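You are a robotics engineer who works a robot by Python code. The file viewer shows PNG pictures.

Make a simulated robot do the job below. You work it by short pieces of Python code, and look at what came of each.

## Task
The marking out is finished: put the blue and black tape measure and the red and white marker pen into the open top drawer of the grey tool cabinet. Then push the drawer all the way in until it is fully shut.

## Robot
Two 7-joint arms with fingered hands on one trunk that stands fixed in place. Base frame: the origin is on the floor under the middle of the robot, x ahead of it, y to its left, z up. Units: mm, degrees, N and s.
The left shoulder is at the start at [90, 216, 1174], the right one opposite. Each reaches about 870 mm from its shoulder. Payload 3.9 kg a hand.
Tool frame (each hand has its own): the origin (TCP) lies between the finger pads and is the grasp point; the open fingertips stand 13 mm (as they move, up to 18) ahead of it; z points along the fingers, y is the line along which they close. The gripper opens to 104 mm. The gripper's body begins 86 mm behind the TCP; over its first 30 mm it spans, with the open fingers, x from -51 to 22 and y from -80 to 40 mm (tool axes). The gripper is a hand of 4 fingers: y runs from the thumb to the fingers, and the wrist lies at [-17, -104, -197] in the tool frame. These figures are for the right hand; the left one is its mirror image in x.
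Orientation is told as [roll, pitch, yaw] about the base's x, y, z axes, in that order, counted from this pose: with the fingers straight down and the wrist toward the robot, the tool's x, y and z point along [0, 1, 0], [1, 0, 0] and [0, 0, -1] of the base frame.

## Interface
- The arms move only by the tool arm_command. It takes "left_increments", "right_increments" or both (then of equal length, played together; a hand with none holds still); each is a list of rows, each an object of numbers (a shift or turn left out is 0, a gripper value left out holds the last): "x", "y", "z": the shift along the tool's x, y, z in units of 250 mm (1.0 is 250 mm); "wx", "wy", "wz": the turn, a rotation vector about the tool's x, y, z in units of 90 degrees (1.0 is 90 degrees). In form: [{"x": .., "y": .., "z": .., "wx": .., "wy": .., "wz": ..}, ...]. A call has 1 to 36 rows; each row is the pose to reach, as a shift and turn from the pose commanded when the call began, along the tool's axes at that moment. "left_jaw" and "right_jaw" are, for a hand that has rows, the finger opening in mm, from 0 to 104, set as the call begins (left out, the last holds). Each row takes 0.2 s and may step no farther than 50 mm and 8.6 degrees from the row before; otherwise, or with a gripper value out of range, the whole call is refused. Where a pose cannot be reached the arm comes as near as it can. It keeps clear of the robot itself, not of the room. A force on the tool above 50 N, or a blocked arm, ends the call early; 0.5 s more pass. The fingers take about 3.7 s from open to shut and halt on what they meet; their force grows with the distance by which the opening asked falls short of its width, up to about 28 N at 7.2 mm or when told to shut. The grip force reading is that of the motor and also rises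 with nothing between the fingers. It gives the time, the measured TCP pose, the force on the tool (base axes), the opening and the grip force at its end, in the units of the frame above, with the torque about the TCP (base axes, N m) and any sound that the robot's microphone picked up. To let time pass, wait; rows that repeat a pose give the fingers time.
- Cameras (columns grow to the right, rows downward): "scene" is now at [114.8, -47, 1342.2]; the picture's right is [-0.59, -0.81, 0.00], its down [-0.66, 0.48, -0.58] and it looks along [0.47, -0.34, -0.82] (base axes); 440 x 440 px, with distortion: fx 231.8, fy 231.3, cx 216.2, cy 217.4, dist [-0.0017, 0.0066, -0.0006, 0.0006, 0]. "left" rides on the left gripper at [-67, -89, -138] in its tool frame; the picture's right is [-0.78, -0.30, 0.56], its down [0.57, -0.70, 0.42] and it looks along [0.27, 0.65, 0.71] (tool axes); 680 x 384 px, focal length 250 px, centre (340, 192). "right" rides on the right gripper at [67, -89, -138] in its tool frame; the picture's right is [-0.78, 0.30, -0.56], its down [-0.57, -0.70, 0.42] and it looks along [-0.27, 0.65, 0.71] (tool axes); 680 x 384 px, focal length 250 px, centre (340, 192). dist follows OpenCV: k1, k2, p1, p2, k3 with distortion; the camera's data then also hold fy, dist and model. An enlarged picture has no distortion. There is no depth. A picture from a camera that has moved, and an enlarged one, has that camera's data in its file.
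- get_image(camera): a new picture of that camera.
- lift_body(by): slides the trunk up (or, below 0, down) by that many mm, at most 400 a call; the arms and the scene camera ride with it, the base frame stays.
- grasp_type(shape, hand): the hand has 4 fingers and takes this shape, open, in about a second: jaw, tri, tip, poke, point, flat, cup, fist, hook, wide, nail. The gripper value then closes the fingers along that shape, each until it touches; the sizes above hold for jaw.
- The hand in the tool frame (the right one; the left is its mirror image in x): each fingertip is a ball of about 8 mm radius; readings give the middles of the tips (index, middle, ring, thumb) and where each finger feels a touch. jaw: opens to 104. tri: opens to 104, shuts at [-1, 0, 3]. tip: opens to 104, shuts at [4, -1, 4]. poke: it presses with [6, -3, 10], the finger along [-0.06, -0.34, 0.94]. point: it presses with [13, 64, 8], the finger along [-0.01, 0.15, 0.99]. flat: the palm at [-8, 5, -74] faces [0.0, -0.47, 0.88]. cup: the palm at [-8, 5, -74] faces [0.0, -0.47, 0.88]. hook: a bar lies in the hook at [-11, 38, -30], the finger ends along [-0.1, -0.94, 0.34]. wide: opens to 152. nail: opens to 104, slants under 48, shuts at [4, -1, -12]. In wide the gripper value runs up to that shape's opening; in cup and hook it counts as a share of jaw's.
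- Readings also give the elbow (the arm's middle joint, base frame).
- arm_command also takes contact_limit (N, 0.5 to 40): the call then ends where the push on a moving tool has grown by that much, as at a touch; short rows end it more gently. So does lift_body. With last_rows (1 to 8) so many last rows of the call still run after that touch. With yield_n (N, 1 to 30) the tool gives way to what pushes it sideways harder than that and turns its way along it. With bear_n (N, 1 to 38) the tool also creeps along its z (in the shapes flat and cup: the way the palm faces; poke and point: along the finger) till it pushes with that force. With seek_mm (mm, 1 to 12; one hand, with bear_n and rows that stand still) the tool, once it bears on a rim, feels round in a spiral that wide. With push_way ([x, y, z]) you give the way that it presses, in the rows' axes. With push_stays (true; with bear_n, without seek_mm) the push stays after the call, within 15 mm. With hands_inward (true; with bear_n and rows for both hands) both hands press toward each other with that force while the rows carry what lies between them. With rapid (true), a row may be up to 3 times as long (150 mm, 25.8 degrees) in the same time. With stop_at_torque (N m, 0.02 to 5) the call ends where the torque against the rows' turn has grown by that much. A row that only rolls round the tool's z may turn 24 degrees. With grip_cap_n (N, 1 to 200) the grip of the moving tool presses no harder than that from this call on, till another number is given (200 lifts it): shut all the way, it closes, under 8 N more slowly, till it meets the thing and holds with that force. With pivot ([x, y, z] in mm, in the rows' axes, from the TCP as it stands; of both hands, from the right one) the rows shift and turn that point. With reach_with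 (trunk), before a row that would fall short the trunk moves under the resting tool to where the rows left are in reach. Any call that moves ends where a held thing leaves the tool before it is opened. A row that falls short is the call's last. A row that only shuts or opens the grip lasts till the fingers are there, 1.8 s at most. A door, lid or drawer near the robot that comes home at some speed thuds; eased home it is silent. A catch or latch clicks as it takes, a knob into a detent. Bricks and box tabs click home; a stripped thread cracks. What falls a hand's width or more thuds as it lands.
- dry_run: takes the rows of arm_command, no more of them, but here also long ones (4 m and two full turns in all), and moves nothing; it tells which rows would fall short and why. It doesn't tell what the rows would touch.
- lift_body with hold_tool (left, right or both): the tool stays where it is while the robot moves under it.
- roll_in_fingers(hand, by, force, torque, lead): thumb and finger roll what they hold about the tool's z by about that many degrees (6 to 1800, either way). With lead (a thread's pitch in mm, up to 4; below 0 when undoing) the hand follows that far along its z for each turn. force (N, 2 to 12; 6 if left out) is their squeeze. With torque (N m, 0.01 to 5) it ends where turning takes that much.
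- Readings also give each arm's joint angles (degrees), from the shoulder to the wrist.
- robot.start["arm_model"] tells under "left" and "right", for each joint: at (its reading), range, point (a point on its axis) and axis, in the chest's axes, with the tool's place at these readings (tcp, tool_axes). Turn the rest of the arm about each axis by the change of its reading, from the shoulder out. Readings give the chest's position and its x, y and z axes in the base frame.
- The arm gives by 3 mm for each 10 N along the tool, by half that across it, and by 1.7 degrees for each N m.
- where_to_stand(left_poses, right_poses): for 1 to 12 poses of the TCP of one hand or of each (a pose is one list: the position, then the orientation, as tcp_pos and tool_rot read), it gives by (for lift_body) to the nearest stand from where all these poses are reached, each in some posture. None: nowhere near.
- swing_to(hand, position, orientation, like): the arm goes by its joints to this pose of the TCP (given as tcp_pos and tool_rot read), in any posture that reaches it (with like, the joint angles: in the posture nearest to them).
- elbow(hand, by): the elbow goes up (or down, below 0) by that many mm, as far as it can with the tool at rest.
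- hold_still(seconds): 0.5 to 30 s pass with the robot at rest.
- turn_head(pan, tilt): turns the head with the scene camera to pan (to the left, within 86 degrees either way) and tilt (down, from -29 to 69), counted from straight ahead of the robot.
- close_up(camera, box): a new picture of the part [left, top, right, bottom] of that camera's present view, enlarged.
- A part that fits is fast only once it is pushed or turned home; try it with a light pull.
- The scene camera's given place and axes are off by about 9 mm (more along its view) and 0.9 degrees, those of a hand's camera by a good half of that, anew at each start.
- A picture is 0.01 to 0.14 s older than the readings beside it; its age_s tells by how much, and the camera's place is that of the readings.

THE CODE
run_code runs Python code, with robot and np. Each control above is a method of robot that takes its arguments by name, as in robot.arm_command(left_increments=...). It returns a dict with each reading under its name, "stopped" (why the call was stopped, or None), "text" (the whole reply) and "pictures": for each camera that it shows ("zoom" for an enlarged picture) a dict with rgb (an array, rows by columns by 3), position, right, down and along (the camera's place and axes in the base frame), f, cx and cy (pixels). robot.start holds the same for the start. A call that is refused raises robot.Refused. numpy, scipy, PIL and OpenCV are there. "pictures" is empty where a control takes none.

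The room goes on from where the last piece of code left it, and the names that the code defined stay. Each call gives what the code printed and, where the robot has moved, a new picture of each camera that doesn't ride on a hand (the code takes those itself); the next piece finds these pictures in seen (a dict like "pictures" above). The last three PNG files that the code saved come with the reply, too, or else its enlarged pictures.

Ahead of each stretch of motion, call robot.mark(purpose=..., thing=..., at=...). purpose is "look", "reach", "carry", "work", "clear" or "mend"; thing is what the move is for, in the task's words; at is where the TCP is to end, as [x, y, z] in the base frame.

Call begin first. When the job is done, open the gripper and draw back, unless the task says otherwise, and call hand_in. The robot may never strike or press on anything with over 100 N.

Request:
begin()

```text
The code runs in /workdir/runs/start0.
time_s: 0.0
left_tcp_pos: [496.0, -26.0, 1203.9]
left_tool_rot: [0.0, 0.1, 0.0]
left_force: [0.6, -0.7, -0.3]
left_torque: [-0.01, -0.03, -0.01]
left_finger_gap: 103.8
left_gripper_force: 0.1
left_shape: jaw
left_fingertips: [[-12.1, 59.4, 3.4], [11.3, 60.5, 3.9], [35.6, 59.8, 0.4], [-0.6, -60.1, 0.5]]
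left_joint angles: [102.1, 46.1, -52.1, 93.5, -104.8, 103.0, -114.8]
left_elbow: [343.7, 310.5, 1277.4]
right_tcp_pos: [333.7, -505.8, 1135.4]
right_tool_rot: [-0.1, 0.0, -0.1]
right_force: [0.4, -0.2, -0.3]
right_torque: [0.02, 0.01, 0.03]
right_finger_gap: 103.8
right_gripper_force: 0.2
right_shape: jaw
right_fingertips: [[11.8, 59.0, 3.9], [-11.0, 59.7, 4.1], [-34.9, 58.9, 0.3], [0.7, -59.4, 0.5]]
right_joint angles: [-22.0, 64.2, 69.8, 127.5, 89.5, -104.2, 10.2]
right_elbow: [7.0, -490.9, 1059.4]
trunk travel left (down, up): [-603.0, 337.0]
chest position: [-0.8, 0.4, 1151.2]
chest axes: [[1.0, 0.0, -0.0001], [0.0, 1.0, 0.0001], [0.0001, -0.0001, 1.0]]
head pan, tilt: [-35.9, 54.7]
at 0 s; pictures: scene
```

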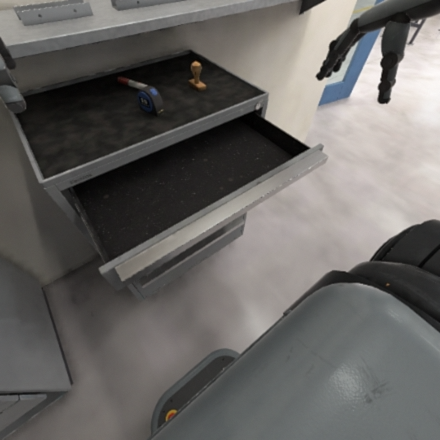

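```python
from PIL import Image
import json
print(robot.start.keys())
print(robot.start['text'])
print(robot.start['arm_model'])
p=robot.start['pictures']['scene']
print({k:v for k,v in p.items() if k!='rgb'})
def save(p,name,s=1):
    im=Image.fromarray(p['rgb'])
    if s!=1: im=im.resize((int(im.width*s),int(im.height*s)),Image.LANCZOS)
    im.save(name)
def info(p): print({k:(np.round(v,4).tolist() if not isinstance(v,str) else v) for k,v in p.items() if k!='rgb'}, p['rgb'].shape)
z=robot.close_up(camera='scene',box=[100,45,220,135]); 
Z0=z['pictures']['zoom']; info(Z0); save(Z0,'z0.png')
l=robot.get_image(camera='left')['pictures']['left']; info(l); save(l,'l0.png',1.5)
r=robot.get_image(camera='right')['pictures']['right']; info(r); save(r,'r0.png',1.5)
L0=l;R0=r;S0=p
```

```text
dict_keys(['stopped', 'text', 'time_s', 'left_tcp_pos', 'left_tool_rot', 'left_force', 'left_torque', 'left_finger_gap', 'left_gripper_force', 'left_shape', 'left_fingertips', 'left_joint angles', 'left_elbow', 'right_tcp_pos', 'right_tool_rot', 'right_force', 'right_torque', 'right_finger_gap', 'right_gripper_force', 'right_shape', 'right_fingertips', 'right_joint angles', 'right_elbow', 'trunk travel left (down, up)', 'chest position', 'chest axes', 'head pan, tilt', 'pictures', 'arm_model'])
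time_s: 0.0
left_tcp_pos: [496.0, -26.0, 1203.9]
left_tool_rot: [0.0, 0.1, 0.0]
left_force: [0.6, -0.7, -0.3]
left_torque: [-0.01, -0.03, -0.01]
left_finger_gap: 103.8
left_gripper_force: 0.1
left_shape: jaw
left_fingertips: [[-12.1, 59.4, 3.4], [11.3, 60.5, 3.9], [35.6, 59.8, 0.4], [-0.6, -60.1, 0.5]]
left_joint angles: [102.1, 46.1, -52.1, 93.5, -104.8, 103.0, -114.8]
left_elbow: [343.7, 310.5, 1277.4]
right_tcp_pos: [333.7, -505.8, 1135.4]
right_tool_rot: [-0.1, 0.0, -0.1]
right_force: [0.4, -0.2, -0.3]
right_torque: [0.02, 0.01, 0.03]
right_finger_gap: 103.8
right_gripper_force: 0.2
right_shape: jaw
right_fingertips: [[11.8, 59.0, 3.9], [-11.0, 59.7, 4.1], [-34.9, 58.9, 0.3], [0.7, -59.4, 0.5]]
right_joint angles: [-22.0, 64.2, 69.8, 127.5, 89.5, -104.2, 10.2]
right_elbow: [7.0, -490.9, 1059.4]
trunk travel left (down, up): [-603.0, 337.0]
chest position: [-0.8, 0.4, 1151.2]
chest axes: [[1.0, 0.0, -0.0001], [0.0, 1.0, 0.0001], [0.0001, -0.0001, 1.0]]
head pan, tilt: [-35.9, 54.7]
{'left': {'at': [102.08, 46.05, -52.11, 93.46, -104.77, 102.96, -114.84], 'range': [[-66.0, 170.0], [-23.0, 147.0], [-147.0, 147.0], [2.0, 144.0], [-164.0, 164.0], [-115.0, 115.0], [-172.0, 172.0]], 'point': [[69.8, 153.7, 0.1], [89.9, 215.9, 23.8], [164.2, 251.2, 51.3], [344.8, 307.9, 128.9], [391.7, 222.0, 185.6], [391.5, -8.8, 250.7], [424.6, -8.8, 206.8]], 'axis': [[0.0, -0.9554, -0.2954], [-0.2094, -0.2888, 0.9342], [-0.8563, -0.4071, -0.3178], [0.4551, -0.3042, -0.8369], [-0.1919, 0.8843, -0.4258], [0.7247, 0.4202, 0.5461], [-0.6019, 0.0002, 0.7986]], 'slides': [False, False, False, False, False, False, False], 'tcp': [496.0, -25.6, 54.2], 'tool_axes': [[0.0, 1.0, -0.0003], [1.0, 0.0, 0.0001], [0.0001, -0.0003, -1.0]]}, 'right': {'at': [-22.05, 64.17, 69.83, 127.49, 89.53, -104.23, 10.24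], 'range': [[-66.0, 170.0], [-23.0, 147.0], [-147.0, 147.0], [2.0, 144.0], [-164.0, 164.0], [-115.0, 115.0], [-172.0, 172.0]], 'point': [[69.8, -153.4, 0.1], [62.1, -222.4, 1.5], [39.9, -299.2, -32.1], [5.3, -492.2, -90.6], [76.7, -502.7, -3.5], [227.6, -523.3, 181.7], [260.7, -523.4, 137.7]], 'axis': [[0.0, -0.9553, 0.2957], [-0.9269, 0.111, 0.3585], [-0.256, -0.8854, -0.3879], [-0.7754, -0.0515, 0.6293], [0.6138, 0.1724, 0.7704], [0.1418, -0.9841, 0.1073], [0.6019, -0.0003, -0.7985]], 'slides': [False, False, False, False, False, False, False], 'tcp': [332.1, -506.6, -14.9], 'tool_axes': [[0.0001, 1.0, -0.0003], [1.0, -0.0001, 0.0001], [0.0001, -0.0003, -1.0]]}}
{'position': array([ 114.8,  -47. , 1342.2]), 'right': array([-0.5863, -0.8101,  0.    ]), 'down': array([-0.6615,  0.4788, -0.5771]), 'along': array([ 0.4675, -0.3384, -0.8167]), 'f': 231.8, 'cx': 216.2, 'cy': 217.4, 'fy': 231.3, 'dist': array([-0.0017,  0.0066, -0.0006,  0.0006,  0.    ]), 'model': 'radial', 'age_s': 0.108}
{'position': [114.8, -47.0, 1342.2], 'right': [-0.5863, -0.8101, 0.0], 'down': [-0.6615, 0.4788, -0.5771], 'along': [0.4675, -0.3384, -0.8167], 'f': 850.0, 'cx': 426.2, 'cy': 687.2, 'age_s': 0.108} (440, 440, 3)
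{'position': [408.1, -91.9, 1341.9], 'right': [-0.2949, -0.7757, -0.558], 'down': [-0.7022, 0.5719, -0.424], 'along': [0.6481, 0.2668, -0.7133], 'f': 249.7, 'cx': 340.0, 'cy': 192.0, 'age_s': 0.097} (384, 680, 3)
{'position': [244.0, -439.7, 1273.2], 'right': [0.2963, -0.7751, 0.558], 'down': [-0.7009, -0.5734, -0.4243], 'along': [0.6488, -0.2653, -0.7133], 'f': 249.7, 'cx': 340.0, 'cy': 192.0, 'age_s': 0.096} (384, 680, 3)
at 0 s; pictures: z0.png, l0.png, r0.png
```

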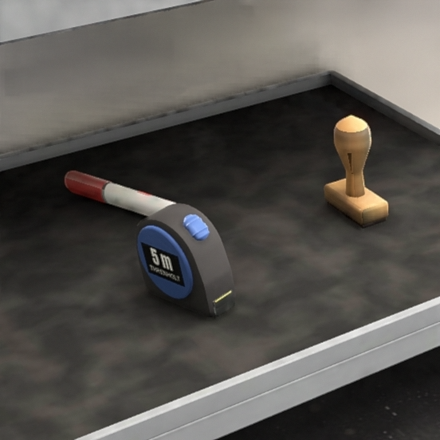

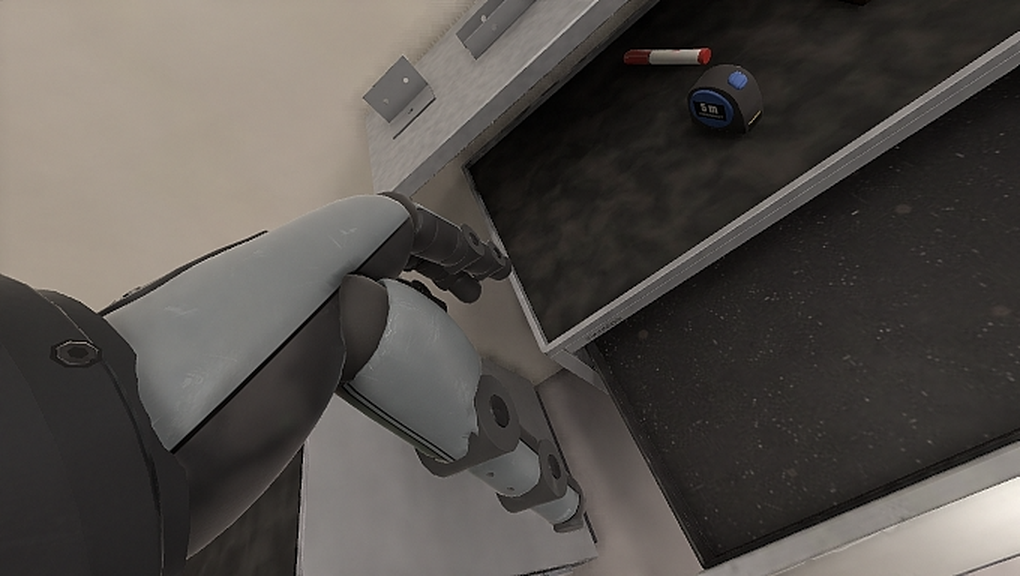

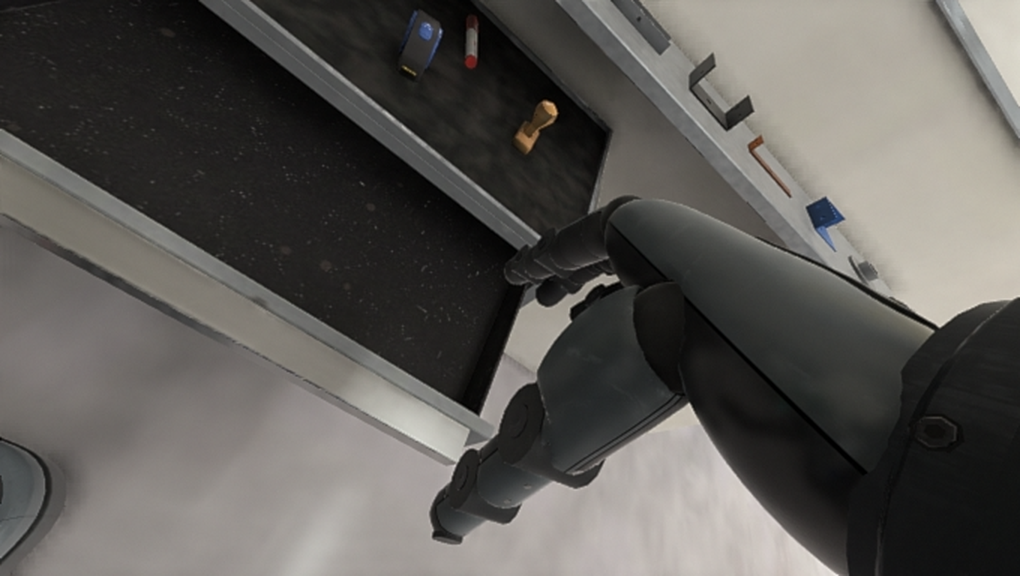

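```python
def zoom(cam,box,name,s=2):
    p=robot.close_up(camera=cam,box=box)['pictures']['zoom']; info(p); save(p,name,s); return p
ZS=zoom('scene',[105,60,180,135],'zs.png')
ZL=zoom('left',[400,10,540,100],'zl.png',1.5)
ZR=zoom('right',[240,0,360,68],'zr.png',1.5)
```

```text
{'position': [114.8, -47.0, 1342.2], 'right': [-0.5863, -0.8101, 0.0], 'down': [-0.6615, 0.4788, -0.5771], 'along': [0.4675, -0.3384, -0.8167], 'f': 1359.5, 'cx': 652.5, 'cy': 923.6, 'age_s': 0.108} (440, 440, 3)
{'position': [408.1, -91.9, 1341.9], 'right': [-0.2949, -0.7757, -0.558], 'down': [-0.7022, 0.5719, -0.424], 'along': [0.6481, 0.2668, -0.7133], 'f': 1065.6, 'cx': -214.7, 'cy': 776.5, 'age_s': 0.097} (384, 680, 3)
{'position': [244.0, -439.7, 1273.2], 'right': [0.2963, -0.7751, 0.558], 'down': [-0.7009, -0.5734, -0.4243], 'along': [0.6488, -0.2653, -0.7133], 'f': 1410.3, 'cx': 565.9, 'cy': 1084.2, 'age_s': 0.096} (384, 680, 3)
at 0 s; pictures: zs.png, zl.png, zr.png
```

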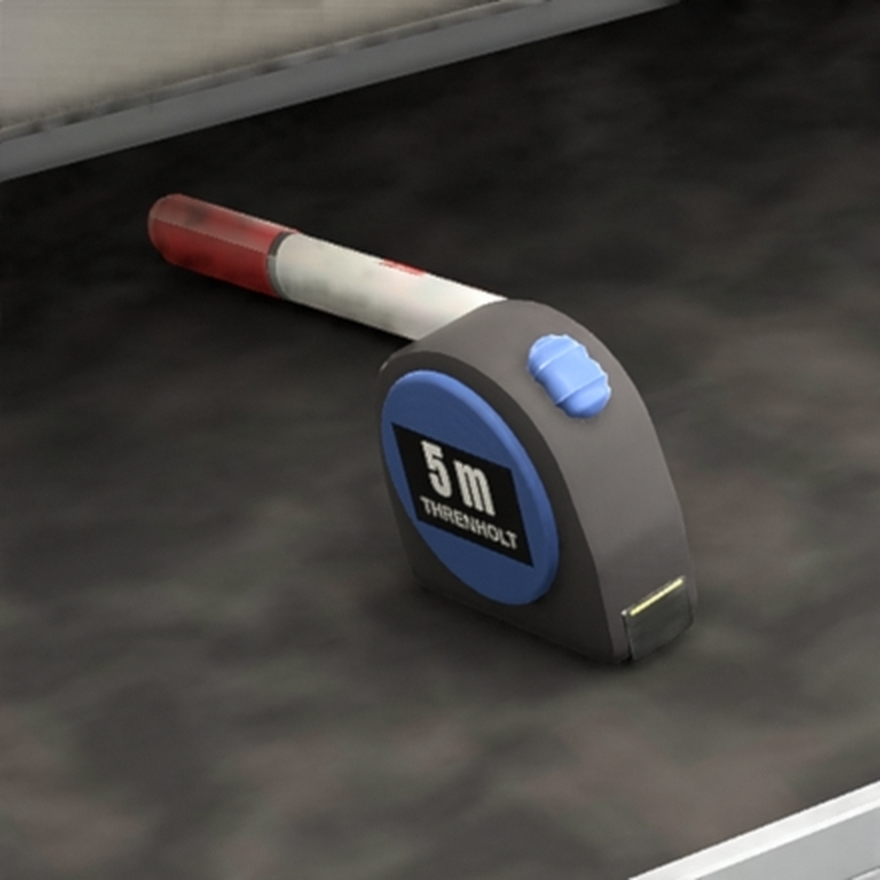

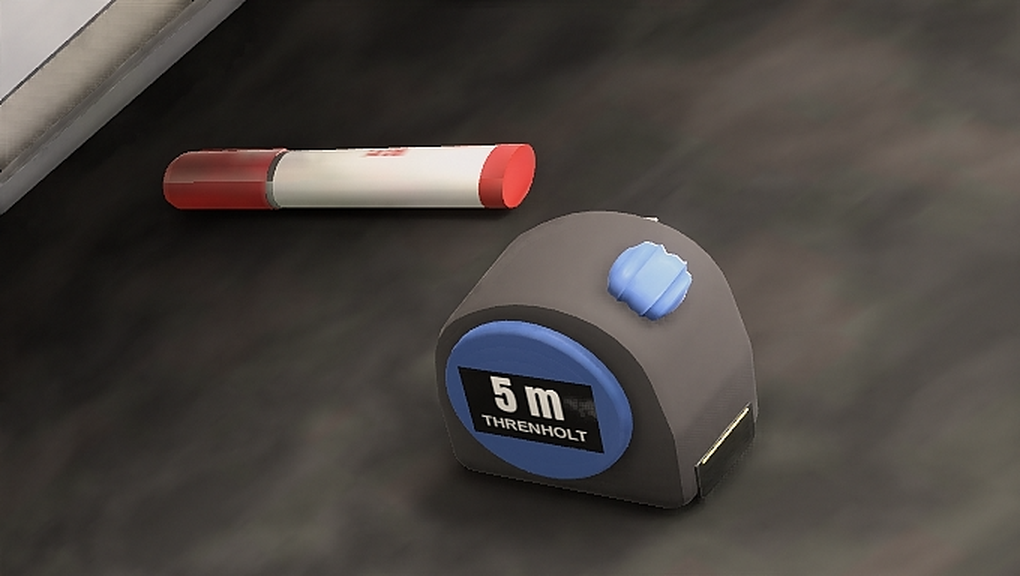

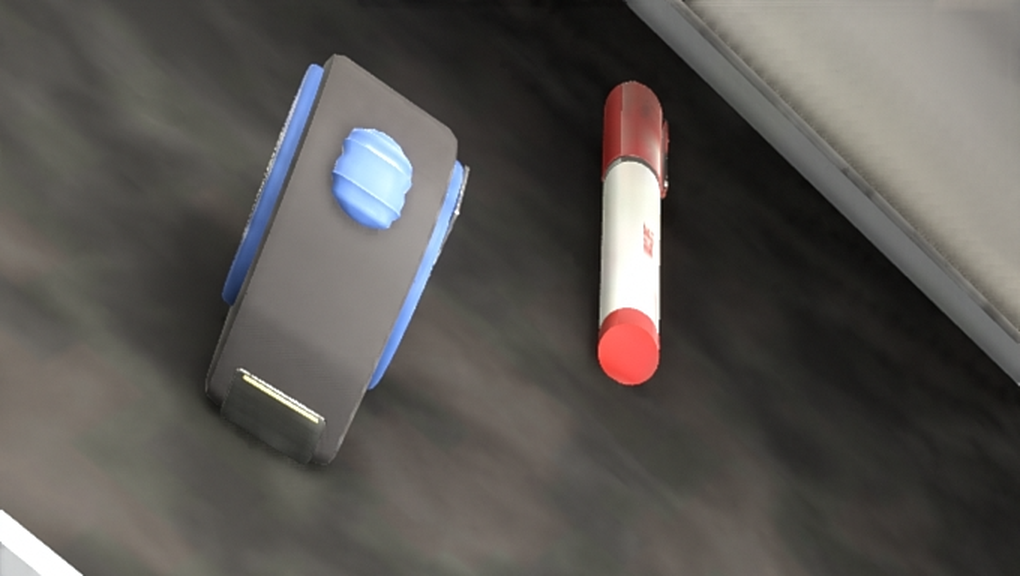

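```python
np.set_printoptions(precision=1,suppress=True)
def ray(p,u,v,s=1):
    # u,v in displayed image scaled by s
    u=(u+0.5)/s-0.5 if s!=1 else u; v=(v+0.5)/s-0.5 if s!=1 else v
    d=np.array(p['right'])*(u-p['cx'])/p['f']+np.array(p['down'])*(v-p['cy'])/p.get('fy',p['f'])+np.array(p['along'])
    return np.array(p['position'],float),d/np.linalg.norm(d)
def tri(*rays):
    A=np.zeros((3,3));b=np.zeros(3)
    for o,d in rays:
        M=np.eye(3)-np.outer(d,d);A+=M;b+=M@o
    X=np.linalg.solve(A,b)
    return X,np.array([np.linalg.norm(np.cross(X-o,d)) for o,d in rays])
def onz(r,z):
    o,d=r;return o+d*(z-o[2])/d[2]
def proj(p,X,s=1):
    q=np.array(X,float)-p['position'];z=q@p['along']
    return np.array([p['cx']+p['f']*(q@p['right'])/z,p['cy']+p.get('fy',p['f'])*(q@p['down'])/z])*s
print('button',tri(ray(ZS,570,370,2),ray(ZL,652,274,1.5),ray(ZR,372,175,1.5)))
print('hook L',tri(ray(ZS,632,612,2),ray(ZL,703,464,1.5),ray(ZR,245,377,1.5)))
print('hook R',tri(ray(ZS,683,579,2),ray(ZL,748,407,1.5),ray(ZR,319,421,1.5)))
print('marker end',tri(ray(ZL,519,176,1.5),ray(ZR,629,354,1.5)))
print('marker label',tri(ray(ZS,404,267,2),ray(ZL,385,152,1.5),ray(ZR,648,241,1.5)))
print('marker cap end',tri(ray(ZS,163,222,2),ray(ZL,174,181,1.5),ray(ZR,633,104,1.5)))
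print('tape bot FL',tri(ray(ZS,615,660,2),ray(ZL,680,508,1.5),ray(ZR,208,398,1.5)))
print('cab FL top',tri(ray(S0,42,183),ray(L0,546,348,1.5)))
print('cab BR top',tri(ray(S0,190,50),ray(R0,611,131,1.5)))
print('stamp top',tri(ray(Z0,351,124),ray(R0,548,106,1.5)))
ZS1=zoom('scene',[20,150,160,290],'zs1.png')
ZS2=zoom('scene',[220,70,340,190],'zs2.png')
ZR1=zoom('right',[240,130,440,330],'zr1.png',1.5)
```

```text
button (array([ 749.4, -296. , 1016.3]), array([4.5, 4.3, 3.2]))
hook L (array([ 734. , -292.4,  964.7]), array([4.3, 4.1, 2.6]))
hook R (array([ 740.2, -309.9,  964.9]), array([4. , 4.2, 2.7]))
marker end (array([ 879. , -343. ,  960.7]), array([2.7, 2.7]))
marker label (array([ 927.9, -323.3,  967. ]), array([5.5, 5.6, 2.9]))
marker cap end (array([1013.4, -284.5,  958.1]), array([7.1, 6.8, 3.1]))
tape bot FL (array([ 736.1, -286.1,  952.8]), array([4.3, 4.2, 3. ]))
cab FL top (array([649.2,  50.7, 950.4]), array([8.9, 8.9]))
cab BR top (array([1128.4, -641.2,  941.5]), array([1.2, 1.2]))
stamp top (array([ 817.6, -475.9, 1021.6]), array([1.7, 1.7]))
{'position': [114.8, -47.0, 1342.2], 'right': [-0.5863, -0.8101, 0.0], 'down': [-0.6615, 0.4788, -0.5771], 'along': [0.4675, -0.3384, -0.8167], 'f': 726.3, 'cx': 615.1, 'cy': 211.4, 'age_s': 0.108} (440, 440, 3)
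{'position': [114.8, -47.0, 1342.2], 'right': [-0.5863, -0.8101, 0.0], 'down': [-0.6615, 0.4788, -0.5771], 'along': [0.4675, -0.3384, -0.8167], 'f': 848.9, 'cx': -13.4, 'cy': 540.1, 'age_s': 0.108} (440, 440, 3)
{'position': [244.0, -439.7, 1273.2], 'right': [0.2963, -0.7751, 0.558], 'down': [-0.7009, -0.5734, -0.4243], 'along': [0.6488, -0.2653, -0.7133], 'f': 479.5, 'cx': 340.0, 'cy': 119.0, 'age_s': 0.096} (384, 680, 3)
at 0 s; pictures: zs1.png, zs2.png, zr1.png
```

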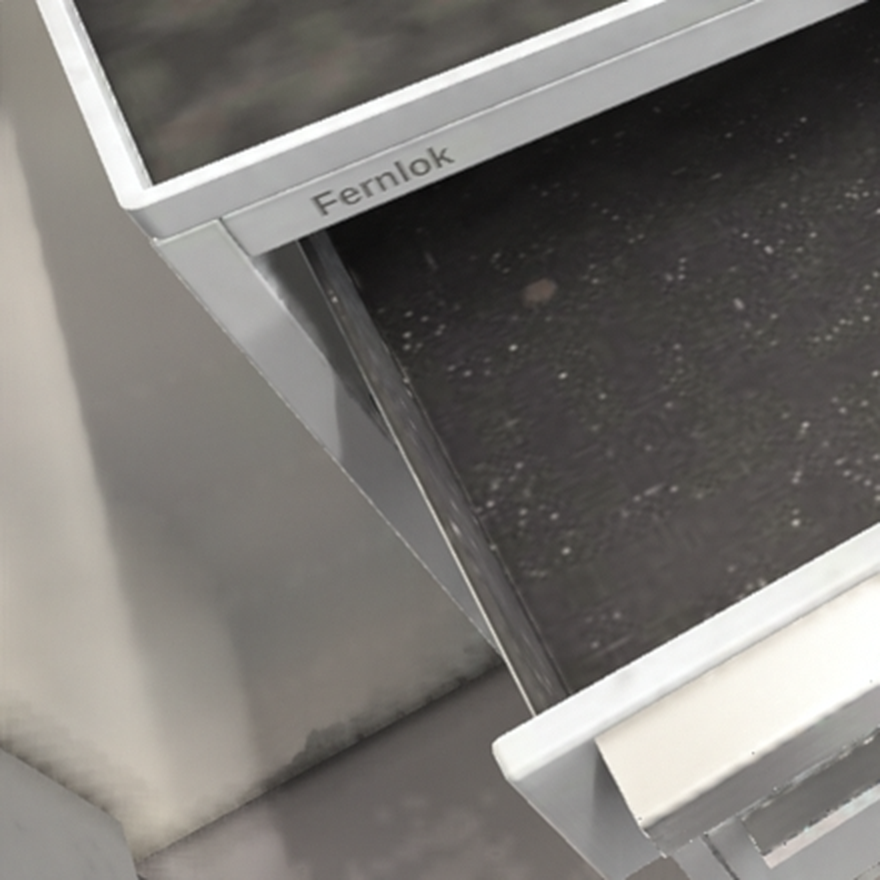

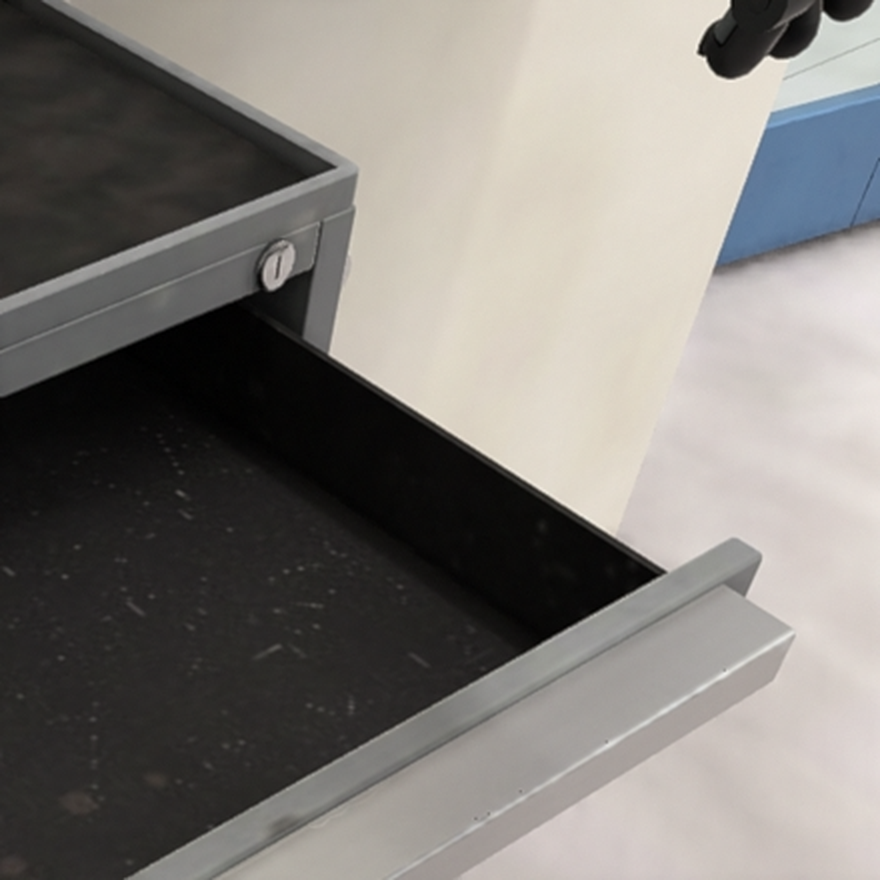

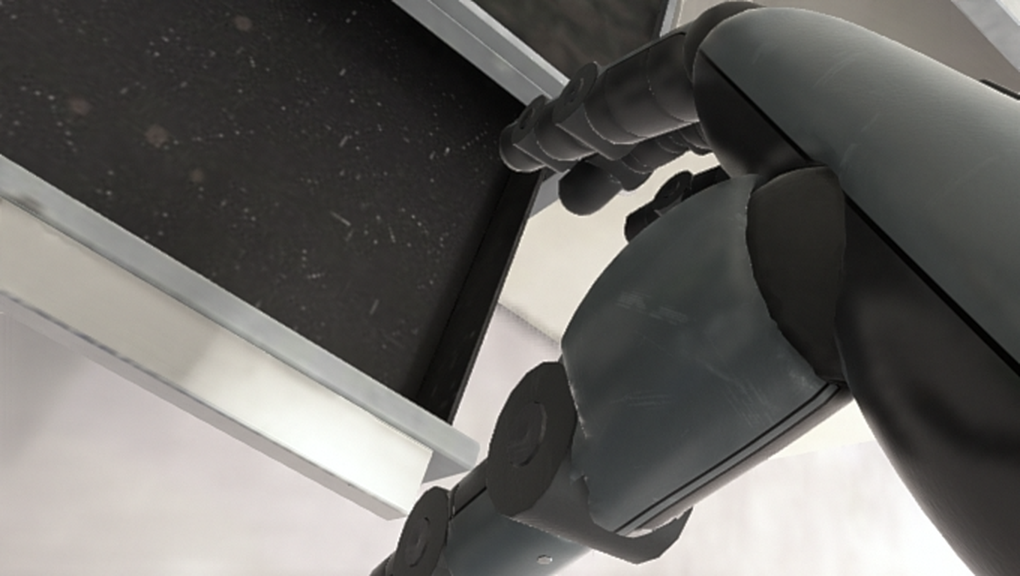

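```python
print('drawer front R top inner',tri(ray(ZS2,735,538,2),ray(ZR1,478,443,1.5)))
print('handle R outer top',tri(ray(ZS2,795,630,2),ray(ZR1,408,515,1.5)))
print('handle R inner top',tri(ray(ZS2,727,587,2),ray(ZR1,432,451,1.5)))
print('stain1',tri(ray(ZS2,78,801,2),ray(ZR1,156,135,1.5)))
print('stain2',tri(ray(ZS2,10,866,2),ray(ZR1,78,106,1.5)))
print('side wall top at front',tri(ray(ZS2,665,572,2),ray(ZR1,453,424,1.5)))
ZS3=zoom('scene',[120,110,260,250],'zs3.png')
ZL1=zoom('left',[340,190,680,384],'zl1.png',1.5)
ZR2=zoom('right',[0,0,340,192],'zr2.png',1.5)
```

```text
drawer front R top inner (array([ 390.6, -611.9,  924.4]), array([0.8, 0.8]))
handle R outer top (array([ 342.6, -589.6,  922.3]), array([0.2, 0.2]))
handle R inner top (array([ 375. , -589.6,  921.6]), array([1.1, 1.1]))
stain1 (array([ 489.8, -371.5,  840.7]), array([0.5, 0.5]))
stain2 (array([ 478. , -328.1,  839.8]), array([0.5, 0.5]))
side wall top at front (array([ 405.9, -604.5,  899.9]), array([2., 2.]))
{'position': [114.8, -47.0, 1342.2], 'right': [-0.5863, -0.8101, 0.0], 'down': [-0.6615, 0.4788, -0.5771], 'along': [0.4675, -0.3384, -0.8167], 'f': 726.7, 'cx': 302.2, 'cy': 337.2, 'age_s': 0.108} (440, 440, 3)
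{'position': [408.1, -91.9, 1341.9], 'right': [-0.2949, -0.7757, -0.558], 'down': [-0.7022, 0.5719, -0.424], 'along': [0.6481, 0.2668, -0.7133], 'f': 494.3, 'cx': 7.0, 'cy': 4.0, 'age_s': 0.097} (384, 680, 3)
{'position': [244.0, -439.7, 1273.2], 'right': [0.2963, -0.7751, 0.558], 'down': [-0.7009, -0.5734, -0.4243], 'along': [0.6488, -0.2653, -0.7133], 'f': 499.5, 'cx': 680.0, 'cy': 384.0, 'age_s': 0.096} (384, 680, 3)
at 0 s; pictures: zs3.png, zl1.png, zr2.png
```

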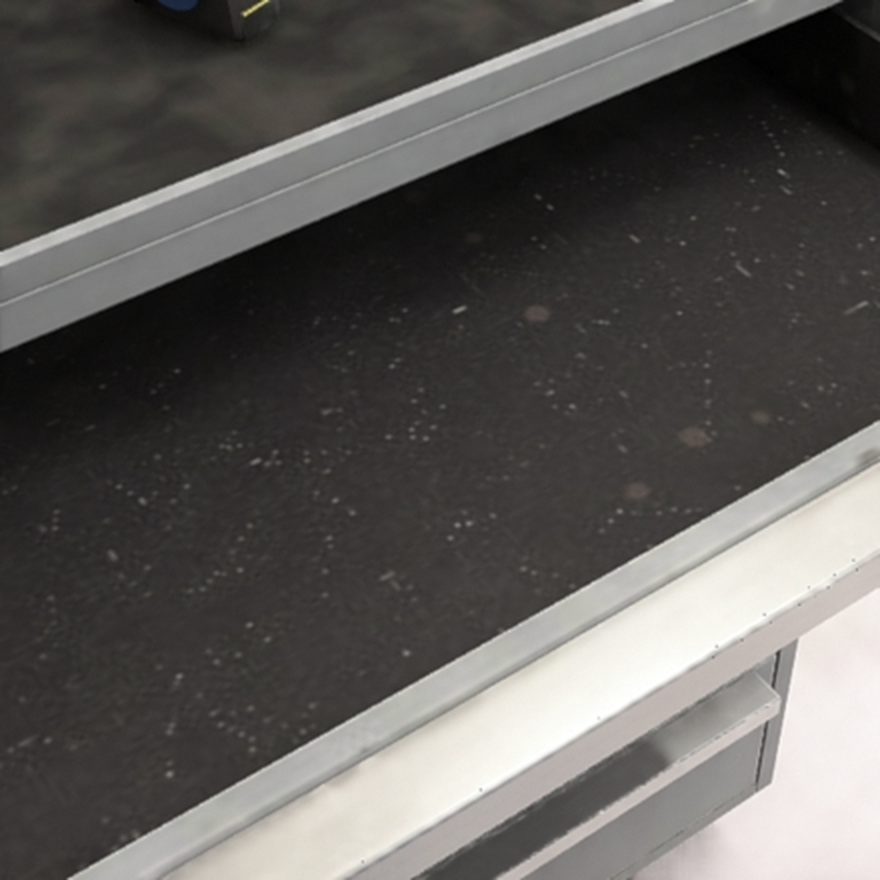

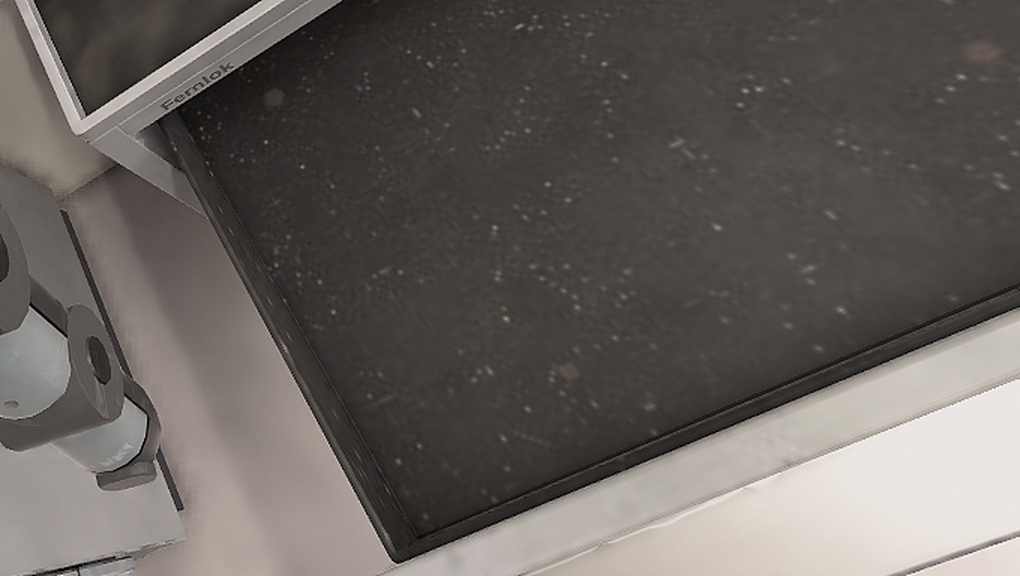

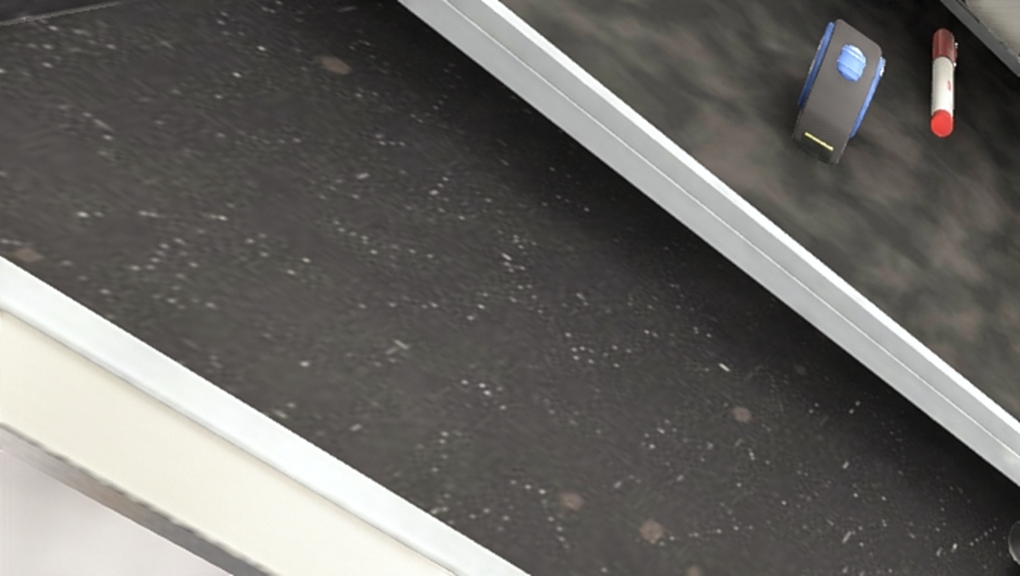

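```python
from scipy.optimize import least_squares
from scipy.spatial.transform import Rotation as Rot
for p in (S0,Z0,ZS,ZS1,ZS2,ZS3): p['cam']='S'
for p in (L0,ZL,ZL1): p['cam']='L'
for p in (R0,ZR,ZR1,ZR2): p['cam']='R'
obs={
'button':[(ZS,570,370,2),(ZL,652,274,1.5),(ZR,372,175,1.5)],
'hookL':[(ZS,632,612,2),(ZL,703,464,1.5),(ZR,245,377,1.5)],
'hookR':[(ZS,683,579,2),(ZL,748,407,1.5),(ZR,319,421,1.5)],
'mend':[(ZL,519,176,1.5),(ZR,629,354,1.5)],
'mlabel':[(ZS,404,267,2),(ZL,385,152,1.5),(ZR,648,241,1.5)],
'stamp':[(Z0,351,124,1),(R0,548,106,1.5)],
'dfR':[(ZS2,735,538,2),(ZR1,478,443,1.5)],
'hRo':[(ZS2,795,630,2),(ZR1,408,515,1.5)],
'hRi':[(ZS2,727,587,2),(ZR1,432,451,1.5)],
'fA':[(ZS1,540,291,2),(ZL1,274,97,1.5),(ZR2,334,65,1.5)],
'fB':[(ZL1,569,372,1.5),(ZR2,26,255,1.5)],
'f2':[(ZS3,637,491,2),(ZR2,571,501,1.5),(ZL1,982,50,1.5)],
'f1':[(ZS3,693,436,2),(ZR2,651,531,1.5)],
'fC':[(ZS3,537,313,2),(ZR2,742,413,1.5)],
'fp1':[(ZS3,457,525,2),(ZL1,746,90,1.5),(ZR2,483,385,1.5)],
'fp2':[(ZS3,469,523,2),(ZL1,757,89,1.5),(ZR2,489,392,1.5)],
'fp3':[(ZS3,406,652,2),(ZL1,717,227,1.5),(ZR2,304,364,1.5)],
'fp4':[(ZS3,460,310,2),(ZR2,724,367,1.5)],
'cFLin':[(ZS1,152,187,2),(ZL1,87,115,1.5)],
'cFLseam':[(ZS1,158,243,2),(ZL1,90,144,1.5)],
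'hdrTop':[(ZS1,221,217,2),(ZL1,118,126,1.5)],
'hdrBot':[(ZS1,251,257,2),(ZL1,136,137,1.5)],
}
CAL={c:np.zeros(6) for c in 'SLR'}
def corr(p,cal=None):
    c=(cal or CAL)[p['cam']]
    A=np.array([p['right'],p['down'],p['along']]).T
    A2=A@Rot.from_rotvec(np.radians(c[3:])).as_matrix()
    q=dict(p);q['position']=np.array(p['position'])+A@c[:3];q['right'],q['down'],q['along']=A2.T
    return q
def cray(p,u,v,s=1): return ray(corr(p),u,v,s)
def solve(obs,extra=None):
    names=list(obs)
    X0=np.array([tri(*[ray(*o) for o in obs[n]])[0] for n in names])
    def res(x):
        cal={c:x[6*i:6*i+6] for i,c in enumerate('SLR')}
        zf=x[18];X=x[19:].reshape(-1,3);r=[]
        for c in 'SLR':
            k=1 if c=='S' else .55
            r+=list(cal[c][:3]/(np.array([4.5,4.5,7])*k))+list(cal[c][3:]/(0.52*k))
        cache={}
        for n,P in zip(names,X):
            for p,u,v,s in obs[n]:
                if id(p) not in cache: cache[id(p)]=corr(p,cal)
                q=cache[id(p)]
                e=(proj(q,P)+.5)*s-.5-[u,v]
                r+=list(e/(2.0 if n not in('button','stamp') else 5))
            if n[0]=='f': r.append((P[2]-zf)/0.3)
        if extra: r+=extra(dict(zip(names,X)),cal,zf)
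        return np.array(r)
    x0=np.r_[np.zeros(18),840,X0.ravel()]
    s=least_squares(res,x0,loss='soft_l1')
    x=s.x
    for i,c in enumerate('SLR'): CAL[c]=x[6*i:6*i+6]; print(c,np.round(CAL[c],2).tolist())
    print('cost',s.cost,'floor',x[18])
    return dict(zip(names,x[19:].reshape(-1,3)))
PT=solve(obs)
for n in PT: print(n,PT[n],tri(*[cray(*o) for o in obs[n]])[1])
ZS4=zoom('scene',[0,0,170,170],'zs4.png'); ZS4['cam']='S'
ZL2=zoom('left',[220,0,480,147],'zl2.png',1.5); ZL2['cam']='L'
ZR3=zoom('right',[340,0,680,192],'zr3.png',1.5); ZR3['cam']='R'
```

```text
S [-0.58, 0.2, 18.89, 0.76, 0.39, 0.15]
L [-0.7, 0.97, -3.64, -0.22, 0.07, 0.11]
R [0.69, -0.09, 1.8, 0.21, 0.18, 0.03]
cost 9.430778387525377 floor 847.7741716816521
button [ 744.8 -299.  1018.3] [0.2 0.6 0.5]
hookL [ 729.1 -295.3  967.8] [0.2 0.3 0.1]
hookR [ 735.2 -312.6  968.1] [0.1 0.1 0.1]
mend [ 876.8 -343.6  962.5] [0. 0.]
mlabel [ 919.9 -326.1  971.1] [0.1 0.3 0.2]
stamp [ 805.5 -476.  1028. ] [0.1 0.1]
dfR [ 393.5 -612.4  925.8] [0.4 0.4]
hRo [ 346.3 -590.   923.3] [0.6 0.6]
hRi [ 378.1 -590.2  923. ] [0.5 0.5]
fA [638.1 -59.3 847.8] [0.1 0.4 0.5]
fB [ 432.8 -103.8  847.8] [0.2 0.2]
f2 [ 477.3 -332.2  847.8] [0.  0.5 0.5]
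f1 [ 489.2 -373.8  847.8] [0.5 0.5]
fC [ 603.1 -364.7  847.8] [0.2 0.2]
fp1 [ 507.6 -256.   847.8] [0.2 0.2 0.2]
fp2 [ 505.9 -260.5  847.7] [0.5 0.6 0.5]
fp3 [ 460.5 -200.3  847.8] [0.3 0.3 0.3]
fp4 [ 627.5 -335.2  847.8] [0.2 0.2]
cFLin [638.5  33.5 964.4] [0.7 0.7]
cFLseam [627.6  42.  950.8] [0.4 0.4]
hdrTop [627.4  20.9 951. ] [0.3 0.3]
hdrBot [625.3  20.7 932. ] [0.8 0.8]
{'position': [114.8, -47.0, 1342.2], 'right': [-0.5863, -0.8101, 0.0], 'down': [-0.6615, 0.4788, -0.5771], 'along': [0.4675, -0.3384, -0.8167], 'f': 601.4, 'cx': 559.5, 'cy': 562.3, 'age_s': 0.108} (440, 440, 3)
{'position': [408.1, -91.9, 1341.9], 'right': [-0.2949, -0.7757, -0.558], 'down': [-0.7022, 0.5719, -0.424], 'along': [0.6481, 0.2668, -0.7133], 'f': 652.4, 'cx': 313.9, 'cy': 501.6, 'age_s': 0.097} (384, 680, 3)
{'position': [244.0, -439.7, 1273.2], 'right': [0.2963, -0.7751, 0.558], 'down': [-0.7009, -0.5734, -0.4243], 'along': [0.6488, -0.2653, -0.7133], 'f': 499.5, 'cx': 0.0, 'cy': 384.0, 'age_s': 0.096} (384, 680, 3)
at 0 s; pictures: zs4.png, zl2.png, zr3.png
```

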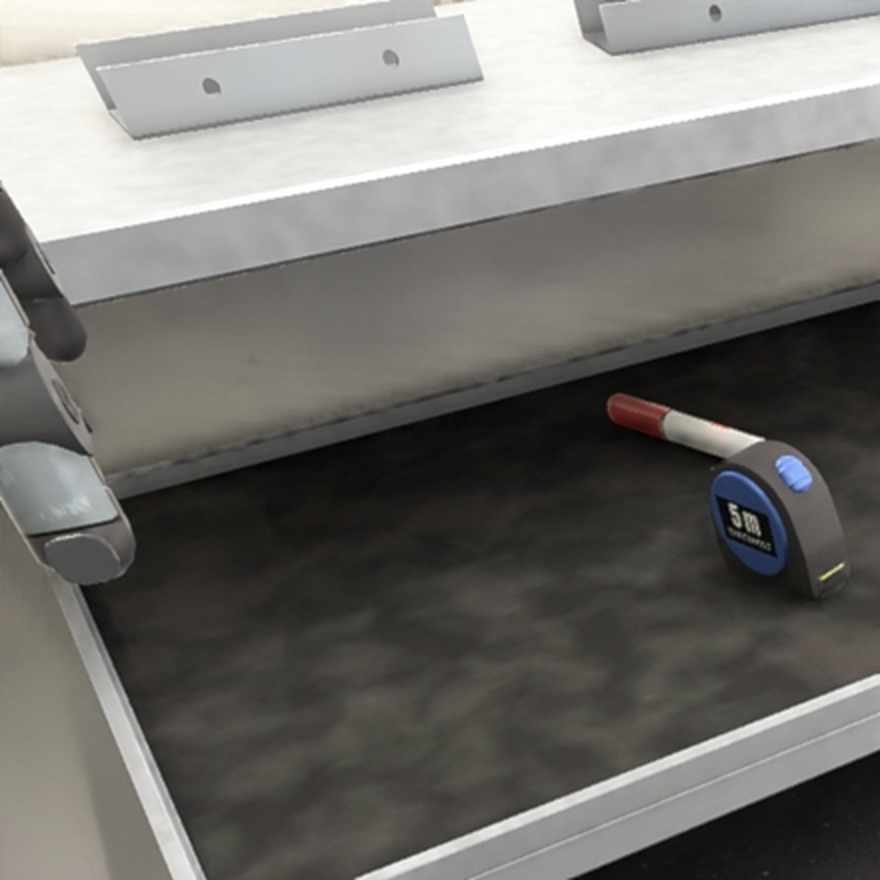

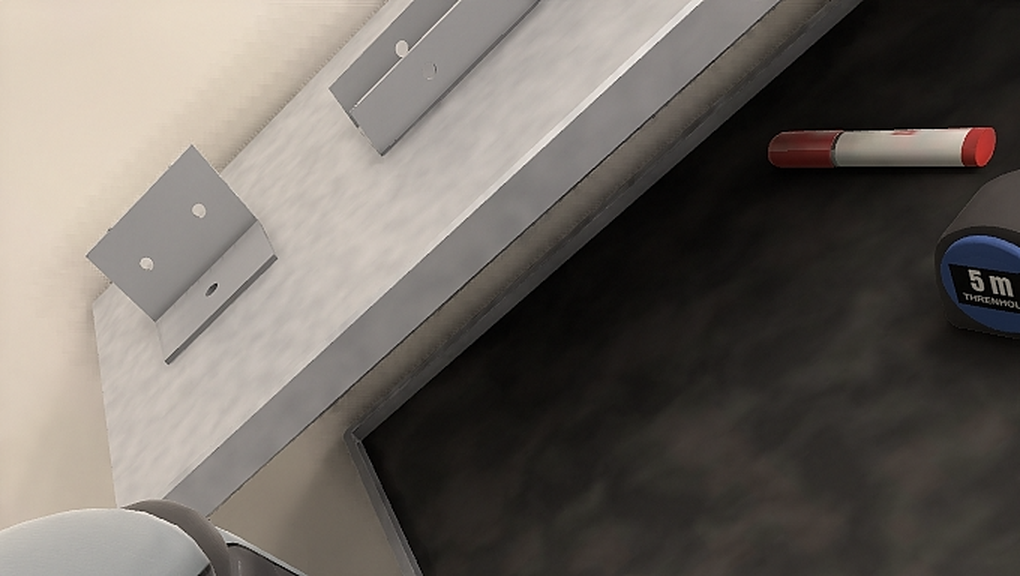

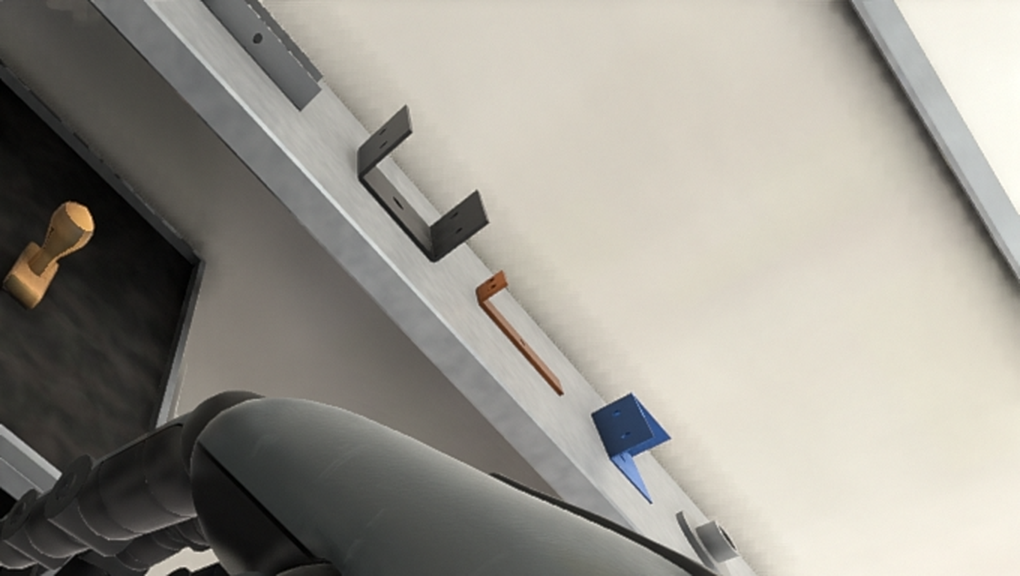

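```python
obs.update({'b1':[(ZS4,133,139,2),(ZL2,383,156,1.5)],'b2':[(ZS4,98,68,2),(ZL2,353,109,1.5)],'b3':[(ZS4,77,45,2),(ZL2,329,89,1.5)],'b4':[(ZS4,211,86,2),(ZL2,431,70,1.5)]})
PT=solve(obs)
for n in PT: print(n,PT[n],tri(*[cray(*o) for o in obs[n]])[1])
def plane(p,a,b,s):
    o,d1=cray(p,*a,s);_,d2=cray(p,*b,s);n=np.cross(d1,d2);n/=np.linalg.norm(n);return n,n@o
def line(*pls,ys=(0,-300,-600)):
    N=np.array([p[0] for p in pls]);D=np.array([p[1] for p in pls]);out=[]
    for y in ys:
        xz=np.linalg.lstsq(N[:,[0,2]],D-N[:,1]*y,rcond=None)[0];out.append([xz[0],y,xz[1]])
    return np.array(out)
print('shelf bottom edge',line(plane(ZS4,(80,305),(878,139),2),plane(ZL2,(210,516),(781,0),1.5)))
print('shelf bottom edge',line(plane(ZR3,(90,0),(530,487),1.5),plane(ZL2,(210,516),(781,0),1.5)))
print('shelf top edge',line(plane(ZS4,(45,242),(878,82),2),plane(ZL2,(165,497),(702,0),1.5)))
zs=PT['b1'][2]
print([onz(cray(ZS4,*a,2),zs) for a in [(45,240),(878,80)]])
print('back rim corner L',onz(cray(ZL2,346,435,1.5),966),'R',onz(cray(ZR3,204,262,1.5),966))
print('front rim corner L',onz(cray(ZS1,125,208,2),966),'R',onz(cray(ZS2,358,170,2),966))
print('hdr bottom',line(plane(ZS3,(0,352),(838,2),2),plane(ZL1,(140,137),(343,0),1.5)))
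print('hdr bottom',line(plane(ZR2,(398,0),(1019,489),1.5),plane(L0,(575,349),(1019,65),1.5)))
print('rim top outer',line(plane(ZS3,(0,268),(668,0),2),plane(L0,(548,351),(1019,39),1.5)))
```

```text
S [0.01, -0.37, 19.37, 0.73, 0.33, 0.19]
L [-0.89, 1.31, -3.22, -0.18, 0.11, 0.06]
R [0.76, -0.1, 2.08, 0.19, 0.18, 0.06]
cost 10.493301746589957 floor 847.6606002017184
button [ 745.2 -299.3 1018. ] [0.1 0.6 0.5]
hookL [ 729.6 -295.6  967.6] [0.2 0.3 0.1]
hookR [ 735.6 -312.9  967.8] [0.2 0.2 0.1]
mend [ 877.5 -343.9  962.2] [0. 0.]
mlabel [ 920.5 -326.5  970.8] [0.2 0.3 0.2]
stamp [ 805.8 -476.4 1027.6] [0.2 0.2]
dfR [ 394.  -612.8  925. ] [0.3 0.3]
hRo [ 346.7 -590.3  922.6] [0.7 0.7]
hRi [ 378.5 -590.5  922.2] [0.5 0.5]
fA [638.5 -59.6 847.6] [0.2 0.2 0.4]
fB [ 433.1 -104.   847.7] [0.2 0.2]
f2 [ 477.5 -332.4  847.7] [0.1 0.5 0.6]
f1 [ 489.4 -373.9  847.7] [0.5 0.5]
fC [ 603.3 -364.9  847.6] [0.2 0.2]
fp1 [ 507.9 -256.2  847.7] [0.2 0.2 0.2]
fp2 [ 506.1 -260.7  847.6] [0.4 0.6 0.5]
fp3 [ 460.8 -200.5  847.7] [0.3 0.3 0.3]
fp4 [ 627.7 -335.3  847.6] [0.2 0.2]
cFLin [637.9  33.  965.2] [0.7 0.7]
cFLseam [627.1  41.5 951.6] [0.4 0.4]
hdrTop [627.   20.4 951.8] [0.3 0.3]
hdrBot [624.9  20.2 932.8] [0.8 0.8]
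b1 [ 935.7  -96.7 1147.3] [0.2 0.2]
b2 [ 937.5  -98.  1171.6] [0.4 0.4]
b3 [ 977.9  -96.  1172.3] [0.6 0.6]
b4 [ 931.9 -136.9 1161.2] [0.3 0.3]
shelf bottom edge [[ 828.1    0.  1124.3]
 [ 836.6 -300.  1119.9]
 [ 845.2 -600.  1115.4]]
shelf bottom edge [[ 794.     0.  1142. ]
 [ 824.2 -300.  1126.3]
 [ 854.4 -600.  1110.6]]
shelf top edge [[ 829.9    0.  1145.4]
 [ 835.1 -300.  1142.7]
 [ 840.2 -600.  1140. ]]
[array([ 824. ,  -44.2, 1147.3]), array([ 818. , -414. , 1147.3])]
back rim corner L [1084.3   43.2  966. ] R [1074.5 -631.6  966. ]
front rim corner L [631.6  42.9 966. ] R [ 627.7 -629.2  966. ]
hdr bottom [[ 622.6    0.   934.4]
 [ 637.5 -300.   922.1]
 [ 652.3 -600.   909.7]]
hdr bottom [[ 633.2    0.   926.1]
 [ 633.6 -300.   923.8]
 [ 634.  -600.   921.5]]
rim top outer [[ 630.2    0.   963.5]
 [ 631.6 -300.   963.3]
 [ 633.  -600.   963.1]]
at 0 s; pictures: none, as the robot has not moved
```

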